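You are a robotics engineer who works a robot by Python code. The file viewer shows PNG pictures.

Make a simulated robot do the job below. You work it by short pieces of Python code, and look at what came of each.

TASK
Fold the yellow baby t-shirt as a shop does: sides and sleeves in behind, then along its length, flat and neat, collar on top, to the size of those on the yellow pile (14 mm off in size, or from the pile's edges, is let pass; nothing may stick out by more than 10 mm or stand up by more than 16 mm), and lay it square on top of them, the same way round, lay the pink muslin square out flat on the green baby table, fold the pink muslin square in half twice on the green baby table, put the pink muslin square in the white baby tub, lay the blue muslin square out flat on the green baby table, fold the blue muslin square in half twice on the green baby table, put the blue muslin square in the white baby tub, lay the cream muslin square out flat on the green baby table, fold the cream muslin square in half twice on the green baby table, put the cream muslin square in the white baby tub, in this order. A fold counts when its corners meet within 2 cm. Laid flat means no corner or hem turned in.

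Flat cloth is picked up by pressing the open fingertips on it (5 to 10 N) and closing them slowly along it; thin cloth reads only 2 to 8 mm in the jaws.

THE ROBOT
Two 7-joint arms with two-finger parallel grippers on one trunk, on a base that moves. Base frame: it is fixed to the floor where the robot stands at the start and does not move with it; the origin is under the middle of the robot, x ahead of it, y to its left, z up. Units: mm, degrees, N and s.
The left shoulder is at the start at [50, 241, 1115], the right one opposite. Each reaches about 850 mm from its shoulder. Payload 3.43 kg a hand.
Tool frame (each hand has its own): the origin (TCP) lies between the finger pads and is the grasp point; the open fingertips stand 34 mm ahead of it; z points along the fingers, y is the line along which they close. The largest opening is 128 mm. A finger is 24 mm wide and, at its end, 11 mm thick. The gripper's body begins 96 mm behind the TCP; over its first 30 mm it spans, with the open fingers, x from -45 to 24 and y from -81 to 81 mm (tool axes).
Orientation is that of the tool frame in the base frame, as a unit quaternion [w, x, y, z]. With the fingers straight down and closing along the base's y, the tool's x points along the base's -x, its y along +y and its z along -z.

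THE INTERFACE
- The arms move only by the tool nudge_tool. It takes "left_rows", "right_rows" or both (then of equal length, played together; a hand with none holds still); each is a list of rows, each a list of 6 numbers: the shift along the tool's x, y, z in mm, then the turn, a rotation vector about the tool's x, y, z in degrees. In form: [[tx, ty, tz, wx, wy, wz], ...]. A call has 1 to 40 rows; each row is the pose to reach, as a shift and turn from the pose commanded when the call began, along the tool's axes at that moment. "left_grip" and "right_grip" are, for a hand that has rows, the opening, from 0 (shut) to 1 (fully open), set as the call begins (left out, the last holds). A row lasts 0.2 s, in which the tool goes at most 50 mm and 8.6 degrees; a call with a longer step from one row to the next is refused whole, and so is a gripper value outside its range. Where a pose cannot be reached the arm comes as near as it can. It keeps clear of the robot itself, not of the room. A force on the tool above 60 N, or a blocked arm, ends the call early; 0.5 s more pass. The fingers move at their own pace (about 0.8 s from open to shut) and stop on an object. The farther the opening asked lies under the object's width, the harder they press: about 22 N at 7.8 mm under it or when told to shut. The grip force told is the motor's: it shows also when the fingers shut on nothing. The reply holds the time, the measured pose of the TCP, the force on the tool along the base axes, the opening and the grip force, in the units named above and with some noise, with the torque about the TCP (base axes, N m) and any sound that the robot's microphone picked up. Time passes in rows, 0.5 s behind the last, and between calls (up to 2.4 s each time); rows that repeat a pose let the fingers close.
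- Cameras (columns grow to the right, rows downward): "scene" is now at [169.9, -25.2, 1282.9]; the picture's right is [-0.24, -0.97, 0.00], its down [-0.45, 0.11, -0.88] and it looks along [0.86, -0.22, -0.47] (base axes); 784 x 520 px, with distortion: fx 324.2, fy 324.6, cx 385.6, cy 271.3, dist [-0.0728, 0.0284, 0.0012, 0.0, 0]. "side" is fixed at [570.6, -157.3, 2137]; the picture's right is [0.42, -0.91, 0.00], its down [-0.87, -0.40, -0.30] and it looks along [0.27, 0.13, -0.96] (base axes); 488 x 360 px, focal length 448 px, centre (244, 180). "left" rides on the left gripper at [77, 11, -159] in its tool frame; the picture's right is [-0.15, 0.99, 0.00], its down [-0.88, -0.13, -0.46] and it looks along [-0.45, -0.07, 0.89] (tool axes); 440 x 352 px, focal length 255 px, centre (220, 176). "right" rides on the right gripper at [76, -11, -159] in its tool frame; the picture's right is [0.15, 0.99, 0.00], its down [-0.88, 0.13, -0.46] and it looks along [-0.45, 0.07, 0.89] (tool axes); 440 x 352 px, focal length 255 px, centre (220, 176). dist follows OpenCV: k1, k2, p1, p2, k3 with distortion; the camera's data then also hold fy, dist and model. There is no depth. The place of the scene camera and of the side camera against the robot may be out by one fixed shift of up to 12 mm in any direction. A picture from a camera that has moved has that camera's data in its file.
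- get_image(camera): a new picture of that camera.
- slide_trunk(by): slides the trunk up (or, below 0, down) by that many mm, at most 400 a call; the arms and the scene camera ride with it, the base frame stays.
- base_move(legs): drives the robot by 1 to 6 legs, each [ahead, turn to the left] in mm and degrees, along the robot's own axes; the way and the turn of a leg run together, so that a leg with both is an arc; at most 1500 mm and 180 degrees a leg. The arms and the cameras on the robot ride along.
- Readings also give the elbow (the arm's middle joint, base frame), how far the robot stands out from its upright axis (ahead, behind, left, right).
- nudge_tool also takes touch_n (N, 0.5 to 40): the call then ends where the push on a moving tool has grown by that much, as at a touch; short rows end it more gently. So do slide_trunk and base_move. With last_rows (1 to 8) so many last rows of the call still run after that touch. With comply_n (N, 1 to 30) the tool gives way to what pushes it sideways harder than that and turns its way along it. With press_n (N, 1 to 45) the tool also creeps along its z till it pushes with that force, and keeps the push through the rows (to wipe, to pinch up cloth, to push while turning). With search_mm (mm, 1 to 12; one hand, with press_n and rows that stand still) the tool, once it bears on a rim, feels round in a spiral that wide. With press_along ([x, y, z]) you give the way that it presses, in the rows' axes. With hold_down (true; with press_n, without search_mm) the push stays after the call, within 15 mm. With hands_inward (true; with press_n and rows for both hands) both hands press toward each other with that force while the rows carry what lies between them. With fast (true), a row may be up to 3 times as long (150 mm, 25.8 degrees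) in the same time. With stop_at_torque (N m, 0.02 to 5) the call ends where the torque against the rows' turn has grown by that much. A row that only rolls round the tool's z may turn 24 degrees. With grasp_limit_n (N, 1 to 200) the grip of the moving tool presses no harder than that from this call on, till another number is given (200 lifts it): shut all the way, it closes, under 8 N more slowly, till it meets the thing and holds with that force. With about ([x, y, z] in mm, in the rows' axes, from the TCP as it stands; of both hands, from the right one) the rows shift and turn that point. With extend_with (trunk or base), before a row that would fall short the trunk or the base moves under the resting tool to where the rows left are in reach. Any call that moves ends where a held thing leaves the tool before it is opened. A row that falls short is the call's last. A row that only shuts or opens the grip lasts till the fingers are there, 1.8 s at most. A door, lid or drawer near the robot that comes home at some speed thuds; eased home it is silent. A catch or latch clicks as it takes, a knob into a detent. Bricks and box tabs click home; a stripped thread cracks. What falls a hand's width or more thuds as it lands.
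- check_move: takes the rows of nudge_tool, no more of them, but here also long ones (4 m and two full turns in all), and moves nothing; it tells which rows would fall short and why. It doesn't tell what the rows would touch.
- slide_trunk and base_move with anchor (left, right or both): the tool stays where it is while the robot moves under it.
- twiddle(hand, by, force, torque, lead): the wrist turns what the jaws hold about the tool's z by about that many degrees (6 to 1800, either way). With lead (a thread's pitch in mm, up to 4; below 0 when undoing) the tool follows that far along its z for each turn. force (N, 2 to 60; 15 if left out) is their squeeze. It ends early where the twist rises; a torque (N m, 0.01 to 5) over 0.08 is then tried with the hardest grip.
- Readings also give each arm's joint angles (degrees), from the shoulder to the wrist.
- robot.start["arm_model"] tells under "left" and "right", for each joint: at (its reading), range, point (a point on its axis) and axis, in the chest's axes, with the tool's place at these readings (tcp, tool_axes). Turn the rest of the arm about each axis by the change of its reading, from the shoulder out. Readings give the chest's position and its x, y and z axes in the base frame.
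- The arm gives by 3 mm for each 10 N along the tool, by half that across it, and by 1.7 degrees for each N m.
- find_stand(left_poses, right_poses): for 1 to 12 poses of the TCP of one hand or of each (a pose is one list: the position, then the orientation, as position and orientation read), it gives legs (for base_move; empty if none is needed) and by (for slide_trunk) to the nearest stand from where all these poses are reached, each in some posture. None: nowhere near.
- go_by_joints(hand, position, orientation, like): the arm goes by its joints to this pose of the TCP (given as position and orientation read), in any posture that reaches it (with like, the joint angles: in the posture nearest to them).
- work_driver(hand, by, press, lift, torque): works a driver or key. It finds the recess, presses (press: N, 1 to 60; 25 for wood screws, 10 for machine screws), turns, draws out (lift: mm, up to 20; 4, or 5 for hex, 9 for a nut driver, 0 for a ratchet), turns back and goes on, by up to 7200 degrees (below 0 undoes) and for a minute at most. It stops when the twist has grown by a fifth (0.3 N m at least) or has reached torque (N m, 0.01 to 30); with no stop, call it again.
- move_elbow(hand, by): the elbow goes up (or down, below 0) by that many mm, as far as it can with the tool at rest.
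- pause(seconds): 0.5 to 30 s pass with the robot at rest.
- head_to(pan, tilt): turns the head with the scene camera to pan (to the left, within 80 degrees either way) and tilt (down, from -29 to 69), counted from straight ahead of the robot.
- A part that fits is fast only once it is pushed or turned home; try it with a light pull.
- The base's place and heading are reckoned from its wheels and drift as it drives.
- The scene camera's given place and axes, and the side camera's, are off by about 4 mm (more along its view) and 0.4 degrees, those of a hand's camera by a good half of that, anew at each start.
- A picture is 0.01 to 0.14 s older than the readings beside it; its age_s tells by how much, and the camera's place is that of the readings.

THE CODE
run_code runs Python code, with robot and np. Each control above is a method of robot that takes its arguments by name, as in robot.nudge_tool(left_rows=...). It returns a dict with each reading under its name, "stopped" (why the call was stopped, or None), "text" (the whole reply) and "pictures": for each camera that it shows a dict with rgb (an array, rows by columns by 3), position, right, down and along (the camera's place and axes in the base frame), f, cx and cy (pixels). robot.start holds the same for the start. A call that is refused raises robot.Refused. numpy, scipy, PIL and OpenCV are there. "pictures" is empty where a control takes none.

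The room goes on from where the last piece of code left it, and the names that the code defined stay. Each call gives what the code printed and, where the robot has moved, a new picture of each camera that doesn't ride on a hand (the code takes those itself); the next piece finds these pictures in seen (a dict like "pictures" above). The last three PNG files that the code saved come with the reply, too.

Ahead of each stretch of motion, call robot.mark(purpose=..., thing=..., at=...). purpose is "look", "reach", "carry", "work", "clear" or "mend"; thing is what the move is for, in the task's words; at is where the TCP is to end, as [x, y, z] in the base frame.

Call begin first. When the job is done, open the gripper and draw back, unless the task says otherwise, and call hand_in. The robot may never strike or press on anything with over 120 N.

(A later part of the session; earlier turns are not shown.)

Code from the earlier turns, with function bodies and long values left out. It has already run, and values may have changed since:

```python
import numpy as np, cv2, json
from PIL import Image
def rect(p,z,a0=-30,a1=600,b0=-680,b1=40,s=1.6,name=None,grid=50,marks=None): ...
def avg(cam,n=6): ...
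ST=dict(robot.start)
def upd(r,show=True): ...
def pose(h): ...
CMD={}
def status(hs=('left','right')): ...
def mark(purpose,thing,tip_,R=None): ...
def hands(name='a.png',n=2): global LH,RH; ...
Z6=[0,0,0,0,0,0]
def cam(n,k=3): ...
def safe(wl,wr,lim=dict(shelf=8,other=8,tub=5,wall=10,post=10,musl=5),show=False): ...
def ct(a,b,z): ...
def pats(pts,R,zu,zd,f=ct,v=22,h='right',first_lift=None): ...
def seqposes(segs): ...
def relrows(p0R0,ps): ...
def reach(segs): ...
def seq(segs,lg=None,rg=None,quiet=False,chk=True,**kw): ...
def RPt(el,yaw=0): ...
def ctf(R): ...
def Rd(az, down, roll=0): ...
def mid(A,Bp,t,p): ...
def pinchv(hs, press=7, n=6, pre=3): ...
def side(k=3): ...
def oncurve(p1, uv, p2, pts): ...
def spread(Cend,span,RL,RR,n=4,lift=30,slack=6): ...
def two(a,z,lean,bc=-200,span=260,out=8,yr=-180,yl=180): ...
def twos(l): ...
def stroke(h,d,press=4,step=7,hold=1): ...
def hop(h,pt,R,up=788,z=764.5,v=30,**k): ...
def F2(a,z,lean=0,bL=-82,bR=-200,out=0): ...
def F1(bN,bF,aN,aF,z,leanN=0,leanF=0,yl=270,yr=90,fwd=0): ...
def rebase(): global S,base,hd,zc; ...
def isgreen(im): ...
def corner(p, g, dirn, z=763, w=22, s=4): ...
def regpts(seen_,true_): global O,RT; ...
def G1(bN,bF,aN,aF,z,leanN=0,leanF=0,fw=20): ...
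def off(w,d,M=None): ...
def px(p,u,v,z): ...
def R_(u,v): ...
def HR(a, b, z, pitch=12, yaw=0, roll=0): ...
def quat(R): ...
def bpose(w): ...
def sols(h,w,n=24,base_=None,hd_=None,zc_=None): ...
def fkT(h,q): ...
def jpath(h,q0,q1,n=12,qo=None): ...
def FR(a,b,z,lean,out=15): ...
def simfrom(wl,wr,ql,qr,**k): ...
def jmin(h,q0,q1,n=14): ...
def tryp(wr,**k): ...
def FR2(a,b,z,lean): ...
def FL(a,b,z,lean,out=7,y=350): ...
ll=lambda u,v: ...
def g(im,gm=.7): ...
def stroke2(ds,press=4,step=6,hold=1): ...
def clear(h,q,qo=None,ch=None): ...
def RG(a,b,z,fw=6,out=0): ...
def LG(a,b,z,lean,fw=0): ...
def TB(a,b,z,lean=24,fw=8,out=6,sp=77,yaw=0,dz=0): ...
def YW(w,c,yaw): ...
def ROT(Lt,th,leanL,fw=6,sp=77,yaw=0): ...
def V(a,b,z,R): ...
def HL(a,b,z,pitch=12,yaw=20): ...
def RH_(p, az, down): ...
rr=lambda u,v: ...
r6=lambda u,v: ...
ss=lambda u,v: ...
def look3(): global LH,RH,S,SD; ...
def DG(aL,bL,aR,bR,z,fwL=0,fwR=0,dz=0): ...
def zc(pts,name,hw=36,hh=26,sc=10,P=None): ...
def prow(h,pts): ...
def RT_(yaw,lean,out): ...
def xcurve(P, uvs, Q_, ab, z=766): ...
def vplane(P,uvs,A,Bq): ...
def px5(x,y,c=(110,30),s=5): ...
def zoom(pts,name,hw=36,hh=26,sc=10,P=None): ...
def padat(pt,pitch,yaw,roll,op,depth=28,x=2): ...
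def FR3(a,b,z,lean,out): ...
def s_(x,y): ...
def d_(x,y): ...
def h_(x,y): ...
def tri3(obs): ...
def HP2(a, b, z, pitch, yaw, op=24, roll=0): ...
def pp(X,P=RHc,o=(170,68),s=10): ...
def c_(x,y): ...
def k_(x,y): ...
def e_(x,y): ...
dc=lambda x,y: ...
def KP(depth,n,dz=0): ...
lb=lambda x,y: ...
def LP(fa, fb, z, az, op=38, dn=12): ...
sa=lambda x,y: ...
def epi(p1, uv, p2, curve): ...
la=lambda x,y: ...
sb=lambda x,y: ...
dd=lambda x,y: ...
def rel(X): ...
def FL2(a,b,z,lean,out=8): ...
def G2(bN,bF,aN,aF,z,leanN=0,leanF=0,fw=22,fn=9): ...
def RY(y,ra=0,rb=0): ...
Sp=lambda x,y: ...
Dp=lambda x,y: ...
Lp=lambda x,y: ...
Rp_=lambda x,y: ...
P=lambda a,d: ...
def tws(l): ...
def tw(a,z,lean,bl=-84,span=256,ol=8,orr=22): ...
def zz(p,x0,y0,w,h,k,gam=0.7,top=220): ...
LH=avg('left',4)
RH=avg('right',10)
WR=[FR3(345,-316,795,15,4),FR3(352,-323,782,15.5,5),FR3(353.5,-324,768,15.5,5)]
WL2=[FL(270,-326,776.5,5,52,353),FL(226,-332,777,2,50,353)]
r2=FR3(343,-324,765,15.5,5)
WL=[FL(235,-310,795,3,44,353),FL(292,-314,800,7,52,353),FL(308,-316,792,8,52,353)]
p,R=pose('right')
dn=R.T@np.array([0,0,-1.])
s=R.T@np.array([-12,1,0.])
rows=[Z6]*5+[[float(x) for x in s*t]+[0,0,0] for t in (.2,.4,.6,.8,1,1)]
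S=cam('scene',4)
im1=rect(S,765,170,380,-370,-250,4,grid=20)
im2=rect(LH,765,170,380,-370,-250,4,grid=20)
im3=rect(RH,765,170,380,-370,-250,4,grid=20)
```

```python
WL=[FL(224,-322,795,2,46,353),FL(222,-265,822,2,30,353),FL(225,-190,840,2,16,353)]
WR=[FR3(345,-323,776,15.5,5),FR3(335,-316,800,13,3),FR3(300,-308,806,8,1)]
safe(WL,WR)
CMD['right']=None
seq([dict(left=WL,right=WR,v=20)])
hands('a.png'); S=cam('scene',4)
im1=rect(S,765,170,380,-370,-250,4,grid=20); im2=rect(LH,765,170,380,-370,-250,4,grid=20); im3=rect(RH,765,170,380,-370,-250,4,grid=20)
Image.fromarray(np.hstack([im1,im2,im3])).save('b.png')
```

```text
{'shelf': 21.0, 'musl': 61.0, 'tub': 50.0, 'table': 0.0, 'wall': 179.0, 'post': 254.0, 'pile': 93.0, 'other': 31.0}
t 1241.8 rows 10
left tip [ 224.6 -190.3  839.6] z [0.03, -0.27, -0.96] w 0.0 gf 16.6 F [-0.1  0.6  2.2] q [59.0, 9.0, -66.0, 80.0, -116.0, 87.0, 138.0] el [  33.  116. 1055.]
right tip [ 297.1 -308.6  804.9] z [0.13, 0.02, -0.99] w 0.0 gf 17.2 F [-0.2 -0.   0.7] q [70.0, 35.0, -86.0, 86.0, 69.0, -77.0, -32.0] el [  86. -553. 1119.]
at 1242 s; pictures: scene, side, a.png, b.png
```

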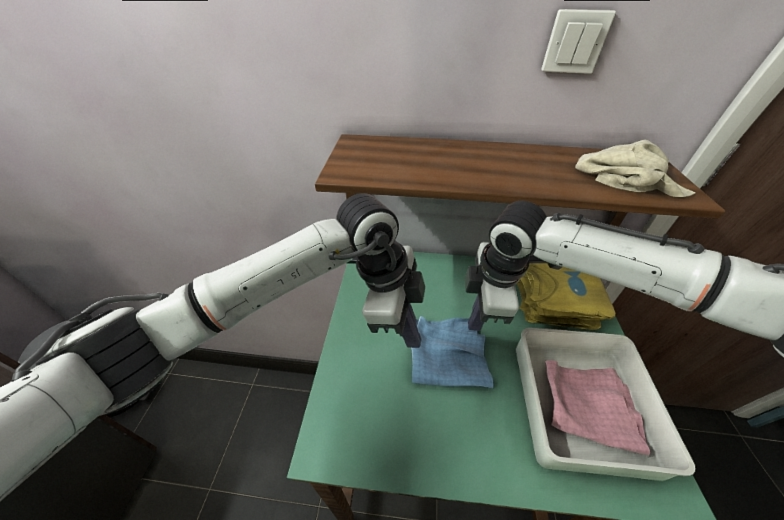

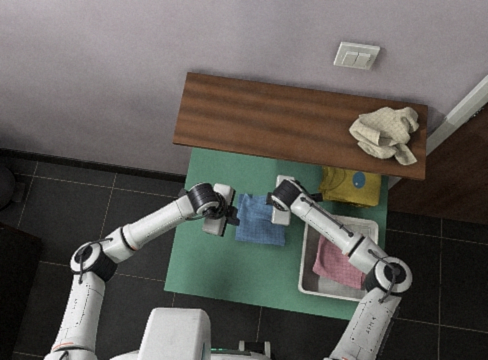

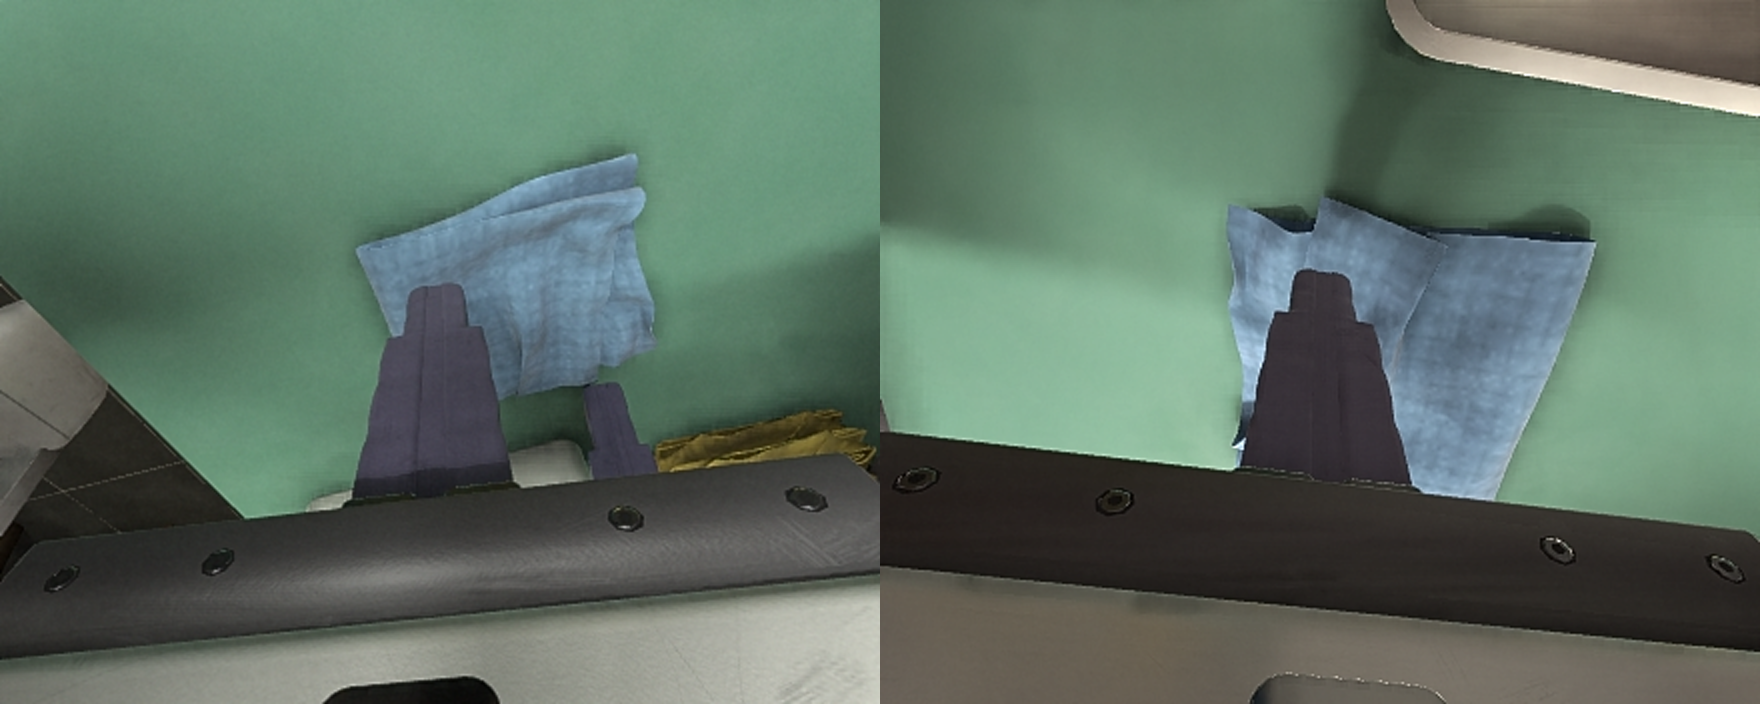

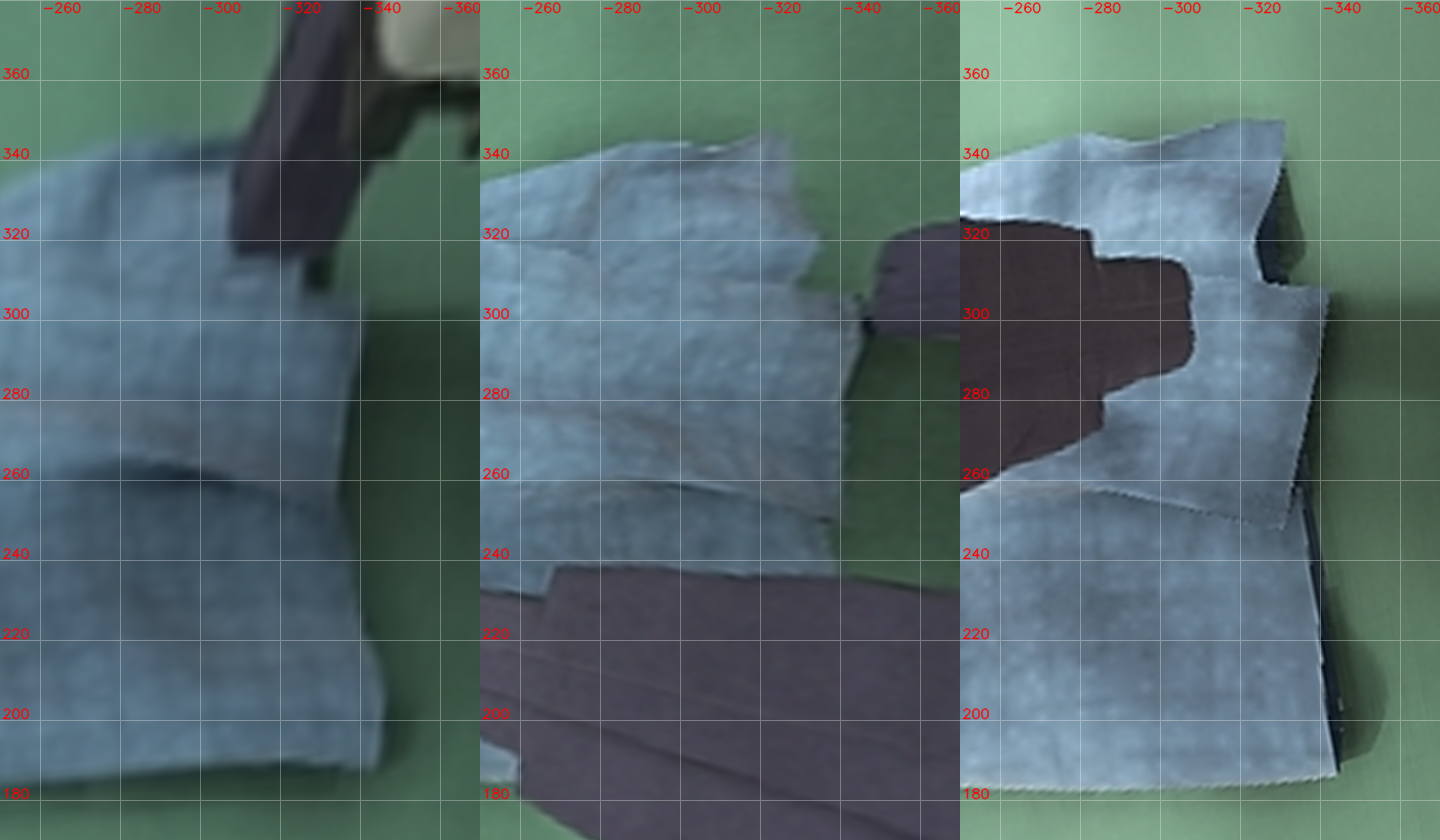

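```python
WR=[FR3(328,-309,792,12,0),FR3(338,-310,768.5,12,0)]
safe(None,WR)
seq([dict(right=WR,v=14)],quiet=True)
p,R=pose('right'); dn=R.T@np.array([0,0,-1.]); s=R.T@np.array([-38,0,0.])
rows=[Z6]*4+[[float(x) for x in s*t]+[0,0,0] for t in list(np.arange(1,7)/6)+[1]]
r=upd(robot.nudge_tool(right_rows=rows,press_n=4,press_along=[float(round(x,3)) for x in dn])); CMD['right']=None; status(['right'])
hands('a.png'); S=cam('scene',4)
im1=rect(S,765,170,380,-370,-250,4,grid=20); im2=rect(LH,765,170,380,-370,-250,4,grid=20); im3=rect(RH,765,170,380,-370,-250,4,grid=20)
Image.fromarray(np.hstack([im1,im2,im3])).save('b.png')
```

```text
{'shelf': 20.0, 'musl': 60.0, 'tub': 71.0, 'table': 2.0, 'wall': 178.0, 'post': 254.0, 'pile': 106.0, 'other': 63.0}
right tip [ 302.4 -309.1  764.2] z [0.22, -0.0, -0.98] w 0.0 gf 17.3 F [ 1.3 -0.7  5.1] q [66.0, 34.0, -87.0, 86.0, 59.0, -72.0, -27.0] el [  80. -551. 1098.]
at 1246 s; pictures: scene, side, a.png, b.png
```

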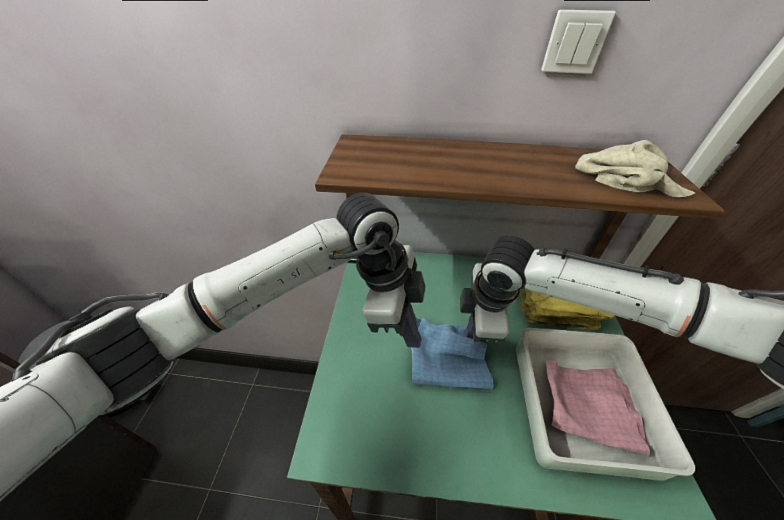

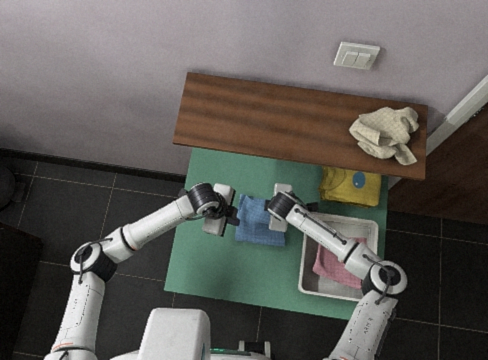

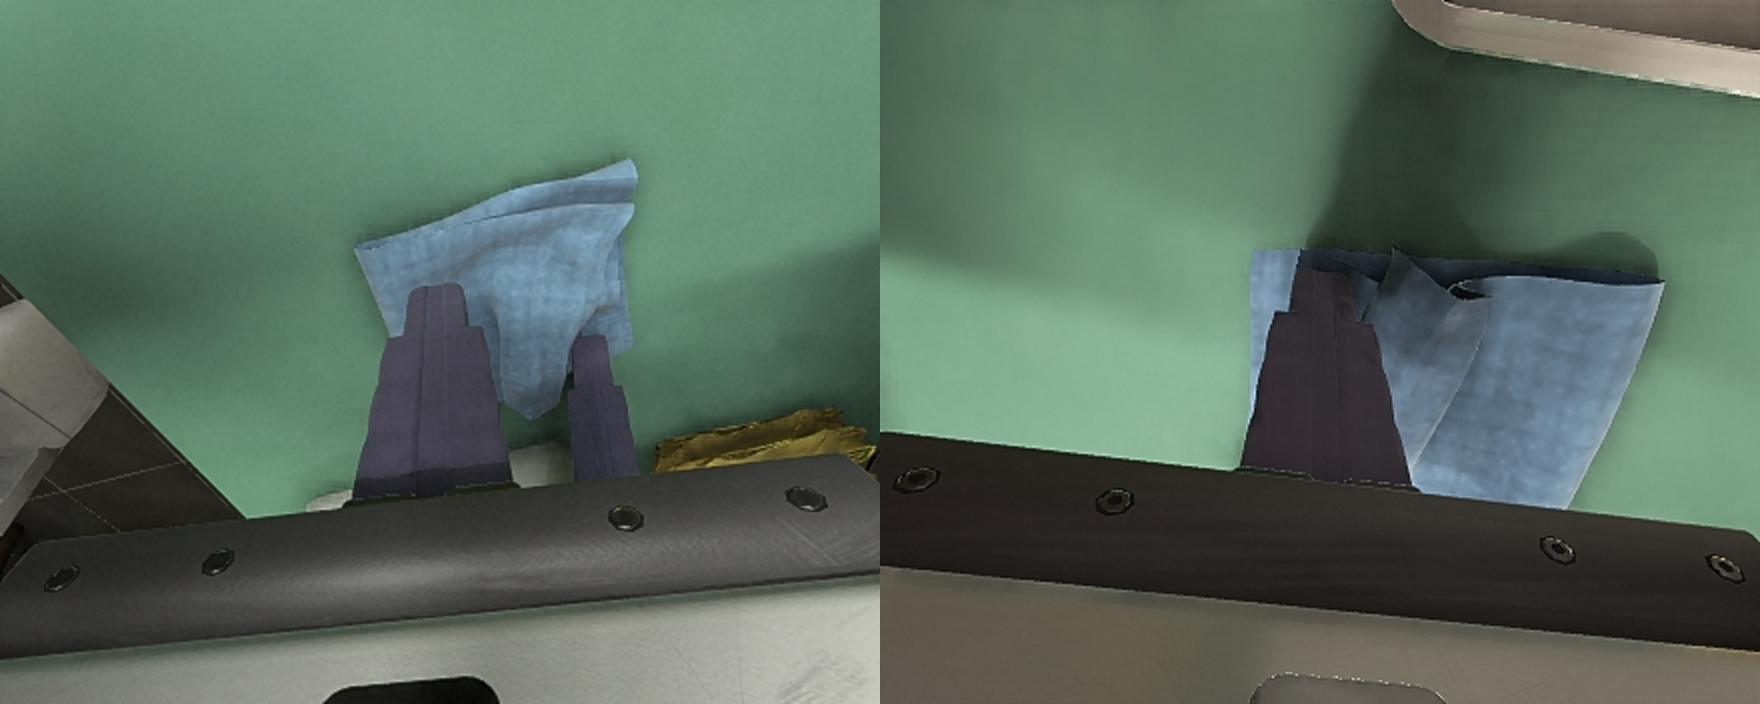

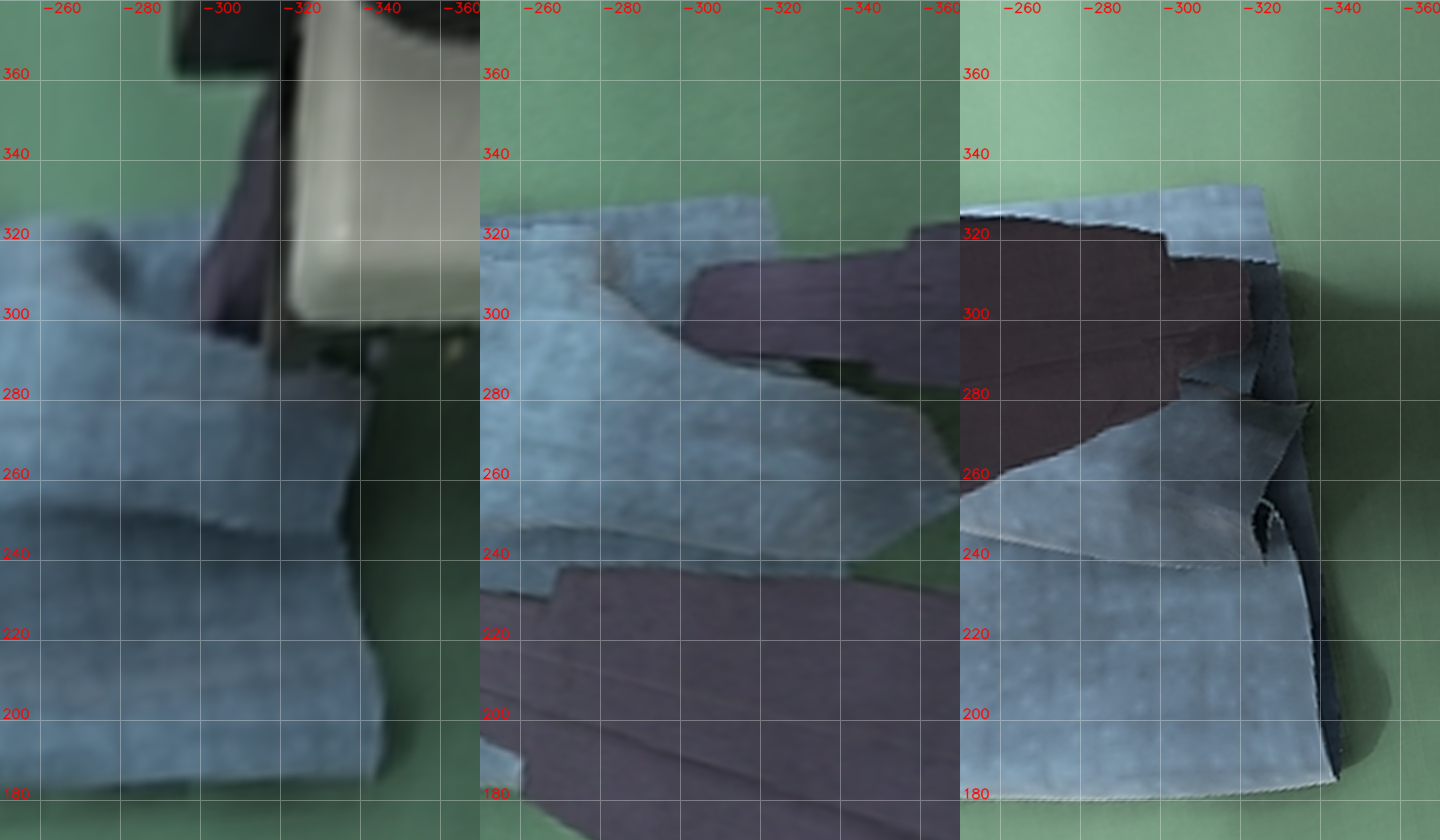

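```python
RH=avg('right',10); LH=avg('left',6)
Image.fromarray(zz(RH,175,112,140,60,12,gam=0.55,top=200)).save('a.png')
Image.fromarray(zz(LH,250,70,80,130,8,gam=1.0,top=220)).save('b.png')
```

```text
at 1246 s; pictures: a.png, b.png
```

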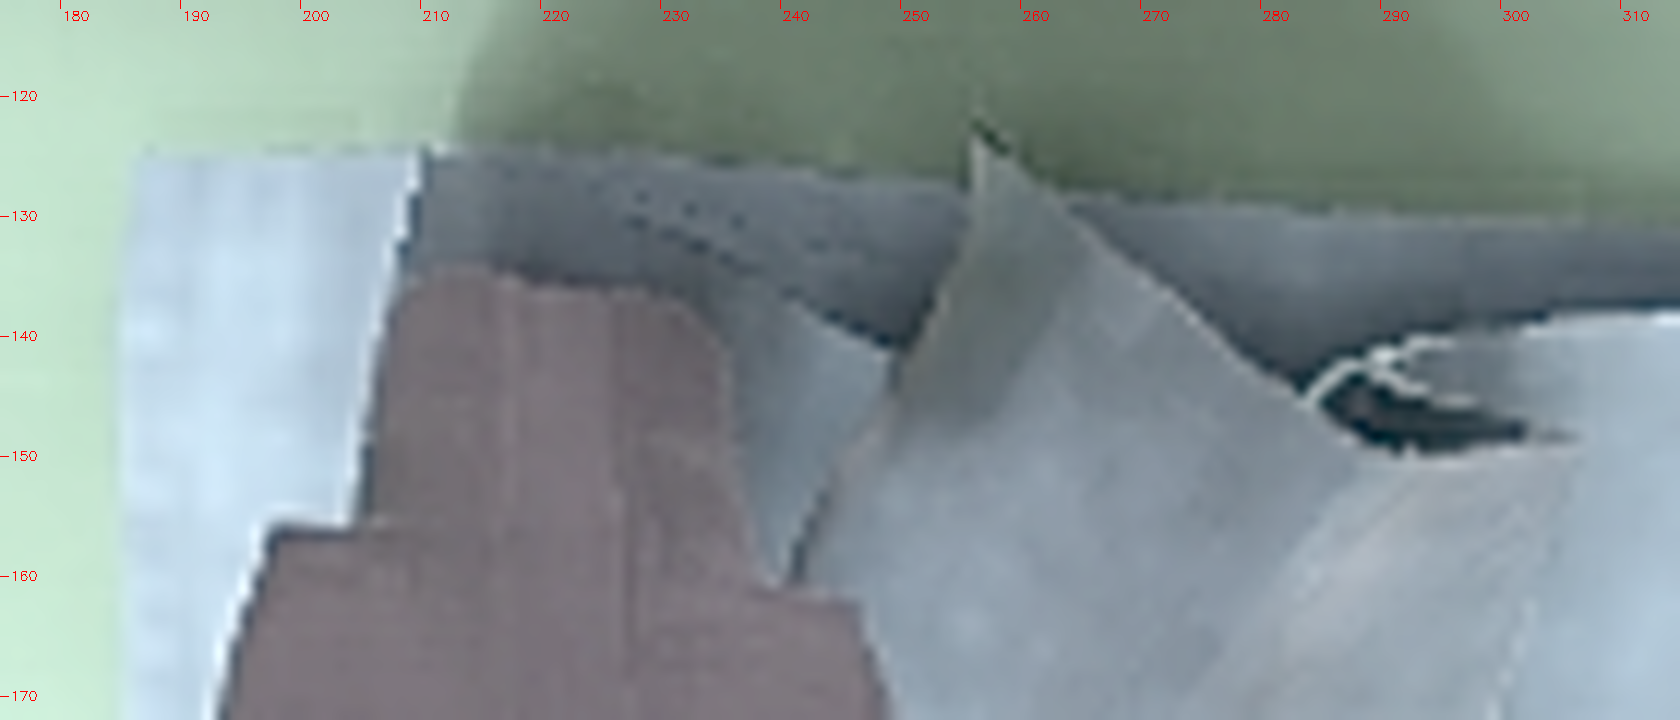

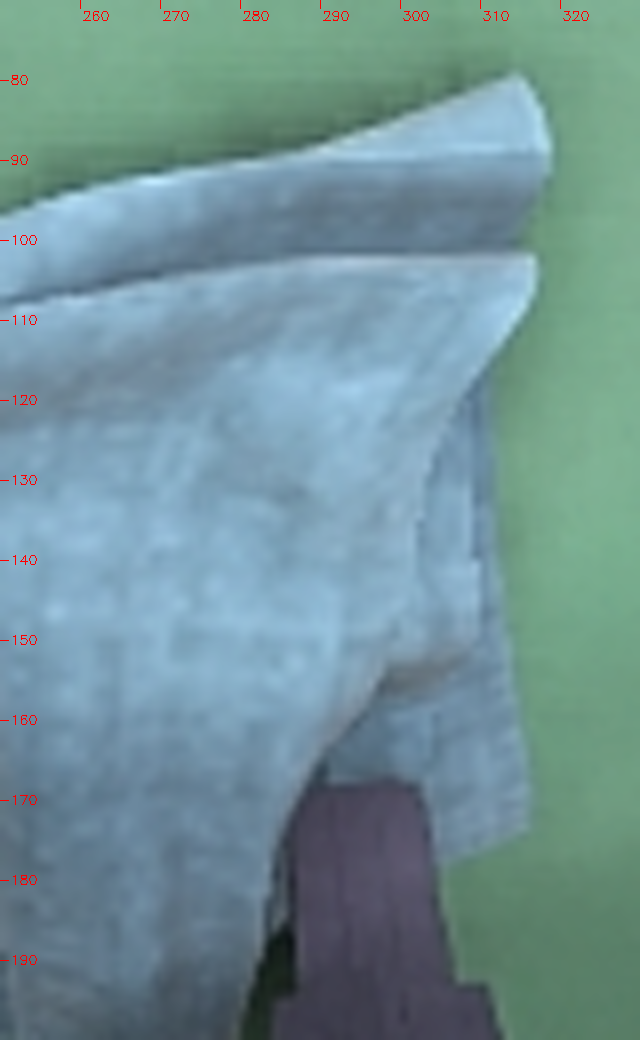

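```python
p,R=pose('right'); dn=R.T@np.array([0,0,-1.]); s=R.T@np.array([25,1,0.])
rows=[[float(x) for x in s*t]+[0,0,0] for t in list(np.arange(1,6)/5)+[1]]
r=upd(robot.nudge_tool(right_rows=rows,press_n=4,press_along=[float(round(x,3)) for x in dn])); CMD['right']=None; status(['right'])
RH=avg('right',8); LH=avg('left',6)
Image.fromarray(zz(RH,175,112,140,60,12,gam=0.55,top=200)).save('a.png')
S=cam('scene',4)
im1=rect(S,765,170,380,-370,-250,4,grid=20); im2=rect(LH,765,170,380,-370,-250,4,grid=20); im3=rect(RH,765,170,380,-370,-250,4,grid=20)
Image.fromarray(np.hstack([im1,im2,im3])).save('b.png')
```

```text
right tip [ 324.9 -308.7  763.7] z [0.21, -0.0, -0.98] w 0.0 gf 17.1 F [-2.2 -0.5  3.2] q [66.0, 31.0, -86.0, 79.0, 61.0, -71.0, -32.0] el [  87. -537. 1098.]
at 1248 s; pictures: scene, side, a.png, b.png
```

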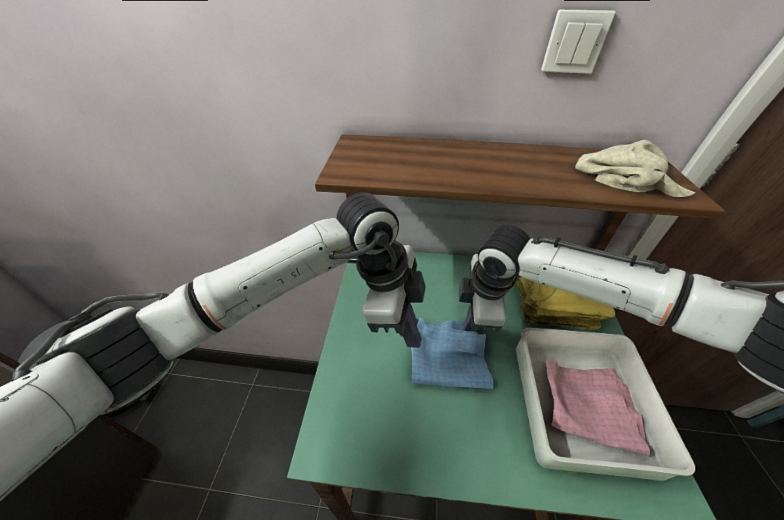

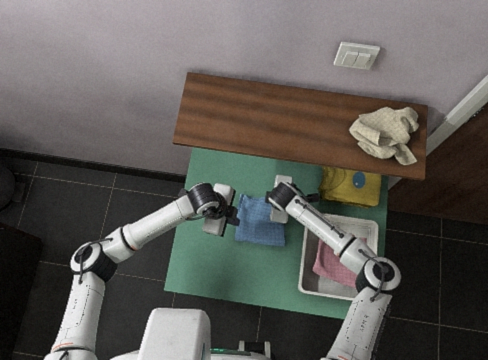

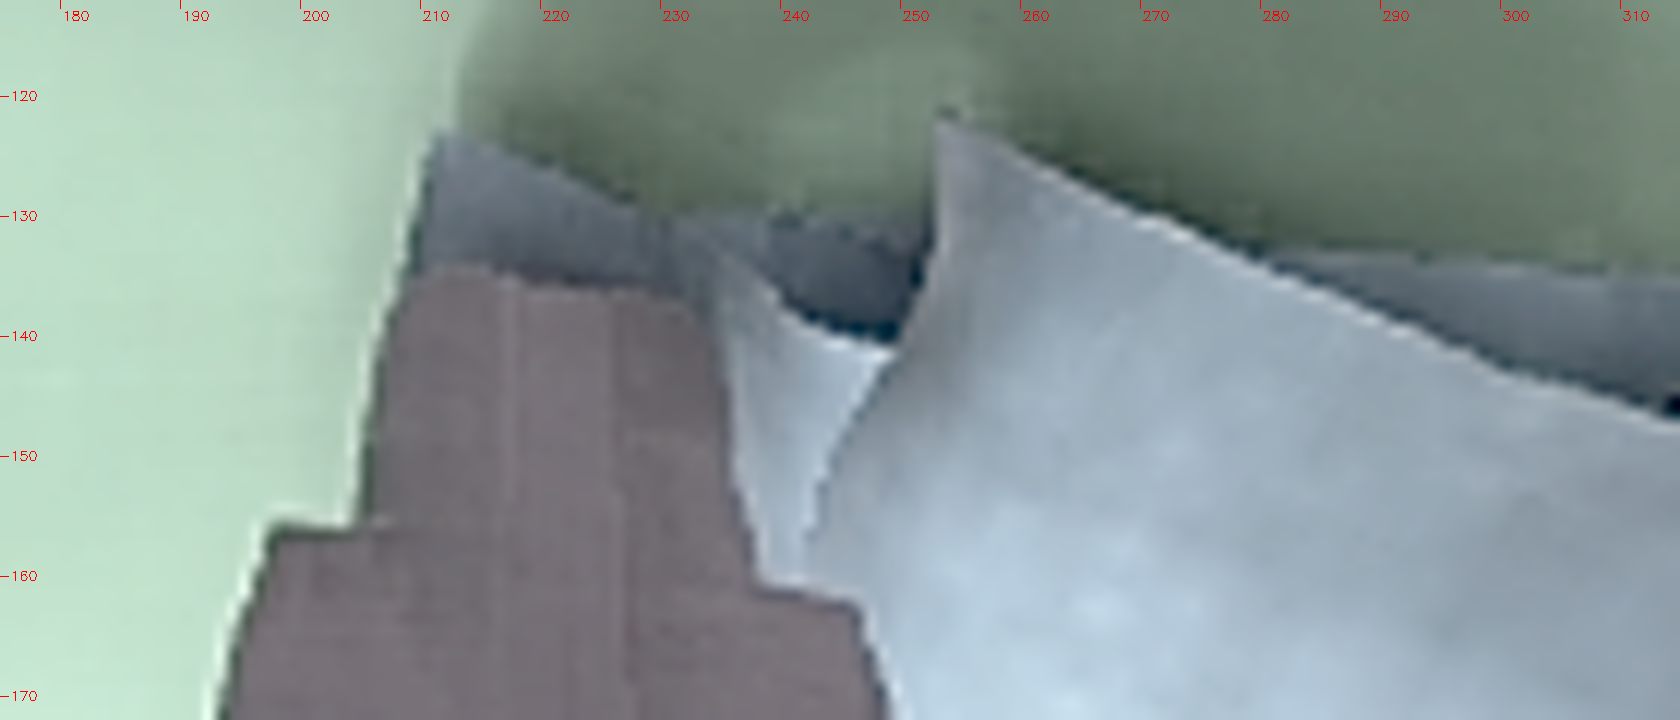

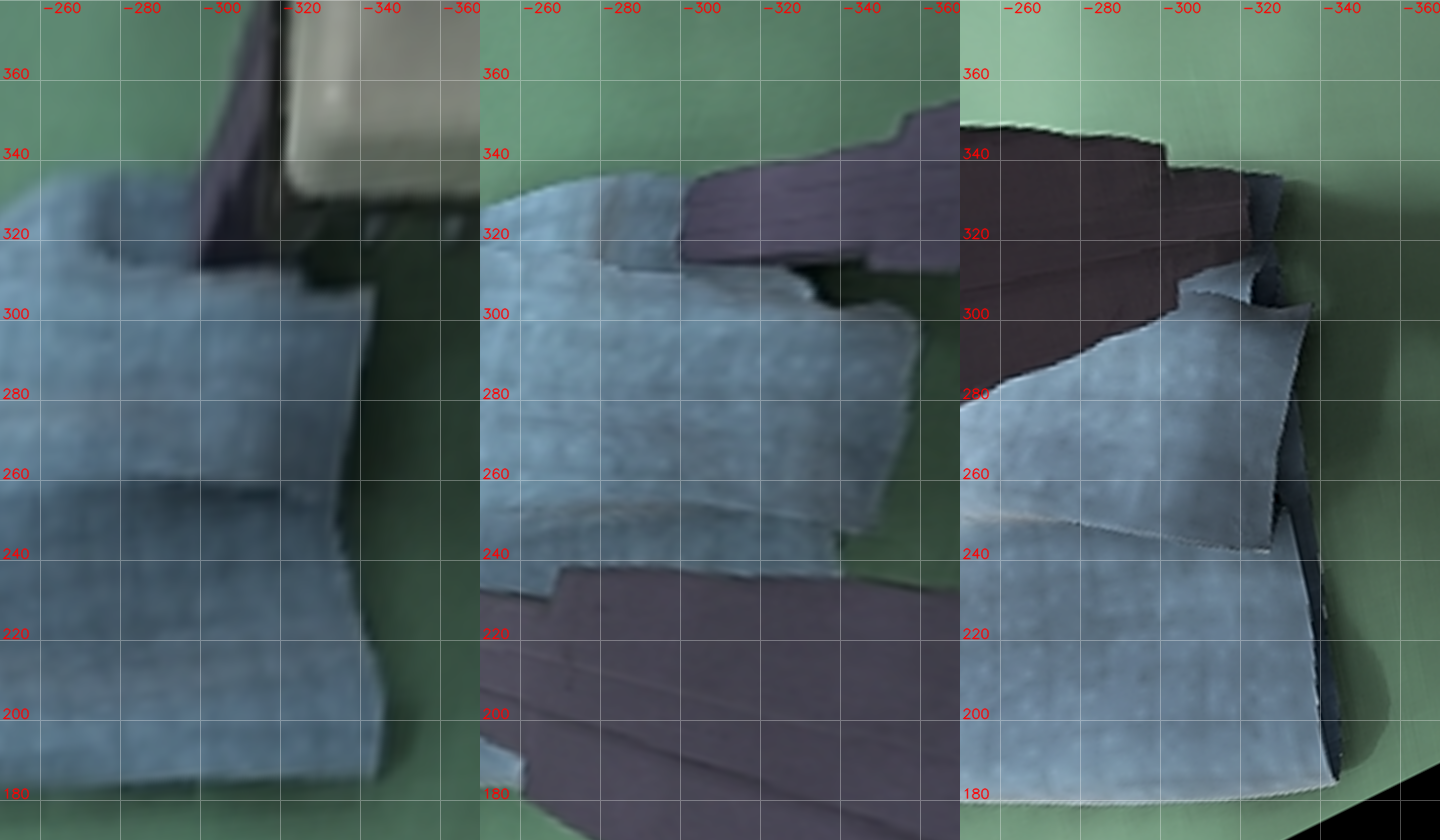

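```python
WR=[FR3(325,-309,778,12,0),FR3(320,-322,800,10,14),FR3(316,-338,803,9,30)]
mark('look','blue muslin square',WR[-1][0],WR[-1][1])
safe(None,WR)
seq([dict(right=WR[:1],v=10)],quiet=True)
seq([dict(right=WR[1:],v=16)],rg=80)
RH=avg('right',10); LH=avg('left',6)
Image.fromarray(zz(RH,160,110,220,80,8,gam=0.55,top=200)).save('a.png')
S=cam('scene',4)
im1=rect(S,765,170,380,-370,-250,4,grid=20); im2=rect(LH,765,170,380,-370,-250,4,grid=20); im3=rect(RH,764,170,380,-370,-250,4,grid=20)
Image.fromarray(np.hstack([im1,im2,im3])).save('b.png')
```

```text
{'shelf': 22.0, 'musl': 61.0, 'tub': 42.0, 'table': 0.0, 'wall': 189.0, 'post': 254.0, 'pile': 70.0, 'other': 62.0}
t 1250.6 rows 7
right tip [ 316.1 -337.8  803.2] z [0.14, 0.5, -0.85] w 80.2 gf 0.0 F [-0.4 -1.4  0.5] q [56.0, 50.0, -70.0, 80.0, 94.0, -57.0, -67.0] el [  26. -624. 1093.]
at 1251 s; pictures: scene, side, a.png, b.png
```

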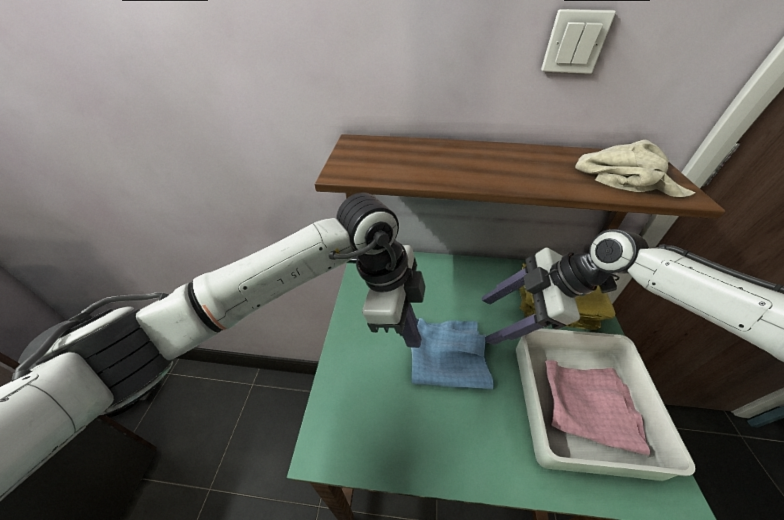

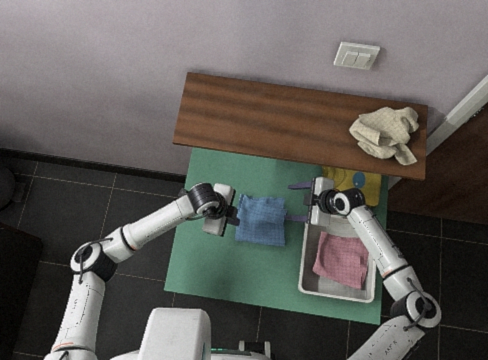

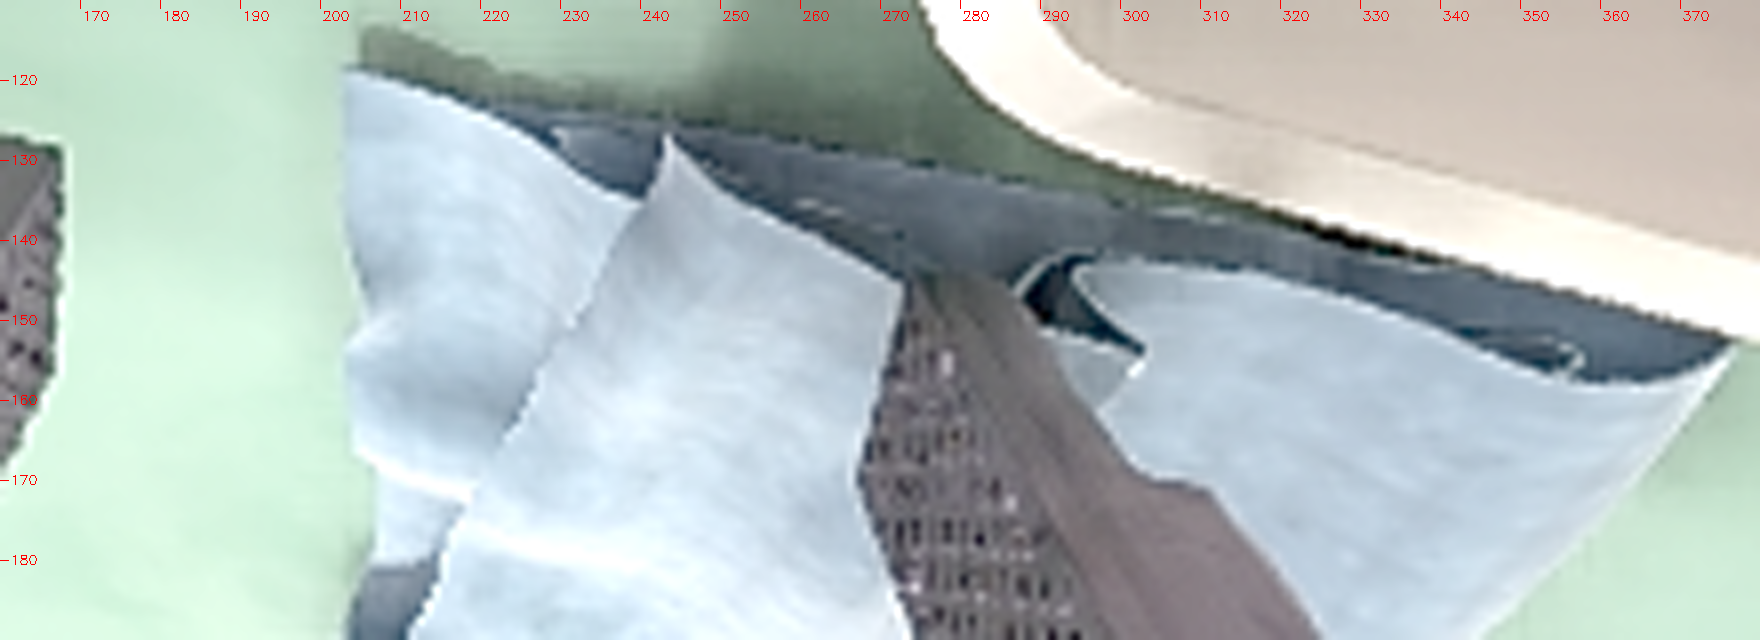

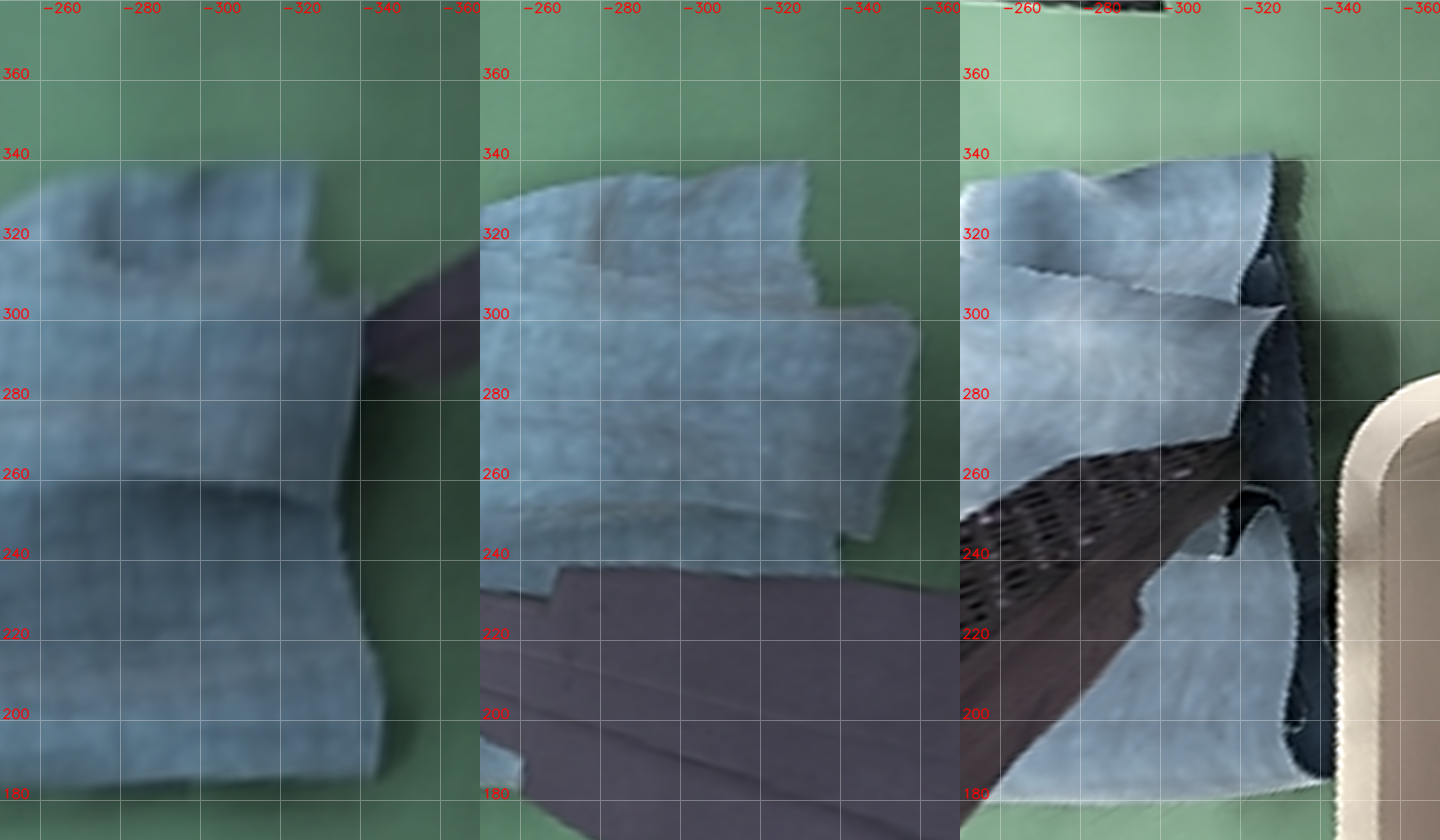

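```python
WR=[FR3(335,-328,796,13,14),FR3(343,-322,780,14,4),FR3(345.5,-322,767.5,14,4)]
mark('mend','blue muslin square',WR[-1][0],WR[-1][1])
safe(None,WR)
seq([dict(right=WR,v=16)],rg=0,quiet=True)
def drag(h,d,press=4,pre=4,step=5,hold=1,**kw):
    p,R=pose(h); dn=R.T@np.array([0,0,-1.]); s=R.T@np.r_[d,0.]; n=max(2,int(np.ceil(np.linalg.norm(d)/step)))
    rows=[Z6]*pre+[[float(x) for x in s*t]+[0,0,0] for t in list(np.arange(1,n+1)/n)+[1]*hold]
    r=upd(robot.nudge_tool(**{h+'_rows':rows},press_n=press,press_along=[float(round(x,3)) for x in dn],**kw)); CMD[h]=None; print('t',ST['t']); status([h]); return r
drag('right',(-22,0),press=4)
def shots(a0=170,a1=380,b0=-370,b1=-250,s=4,z=765):
    global LH,RH,S
    RH=avg('right',6); LH=avg('left',4); S=cam('scene',4)
    Image.fromarray(np.hstack([rect(p,z,a0,a1,b0,b1,s,grid=20) for p in (S,LH,RH)])).save('b.png')
shots(); Image.fromarray(zz(RH,175,112,140,60,12,gam=0.55,top=200)).save('a.png')
```

```text
{'shelf': 22.0, 'musl': 60.0, 'tub': 42.0, 'table': 0.0, 'wall': 175.0, 'post': 254.0, 'pile': 70.0, 'other': 94.0}
t 1254.5
right tip [ 326.  -321.1  764.1] z [0.25, 0.07, -0.97] w 0.0 gf 15.7 F [ 2.4 -1.7  5.3] q [64.0, 37.0, -85.0, 84.0, 61.0, -66.0, -34.0] el [  71. -565. 1095.]
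at 1255 s; pictures: scene, side, b.png, a.png
```

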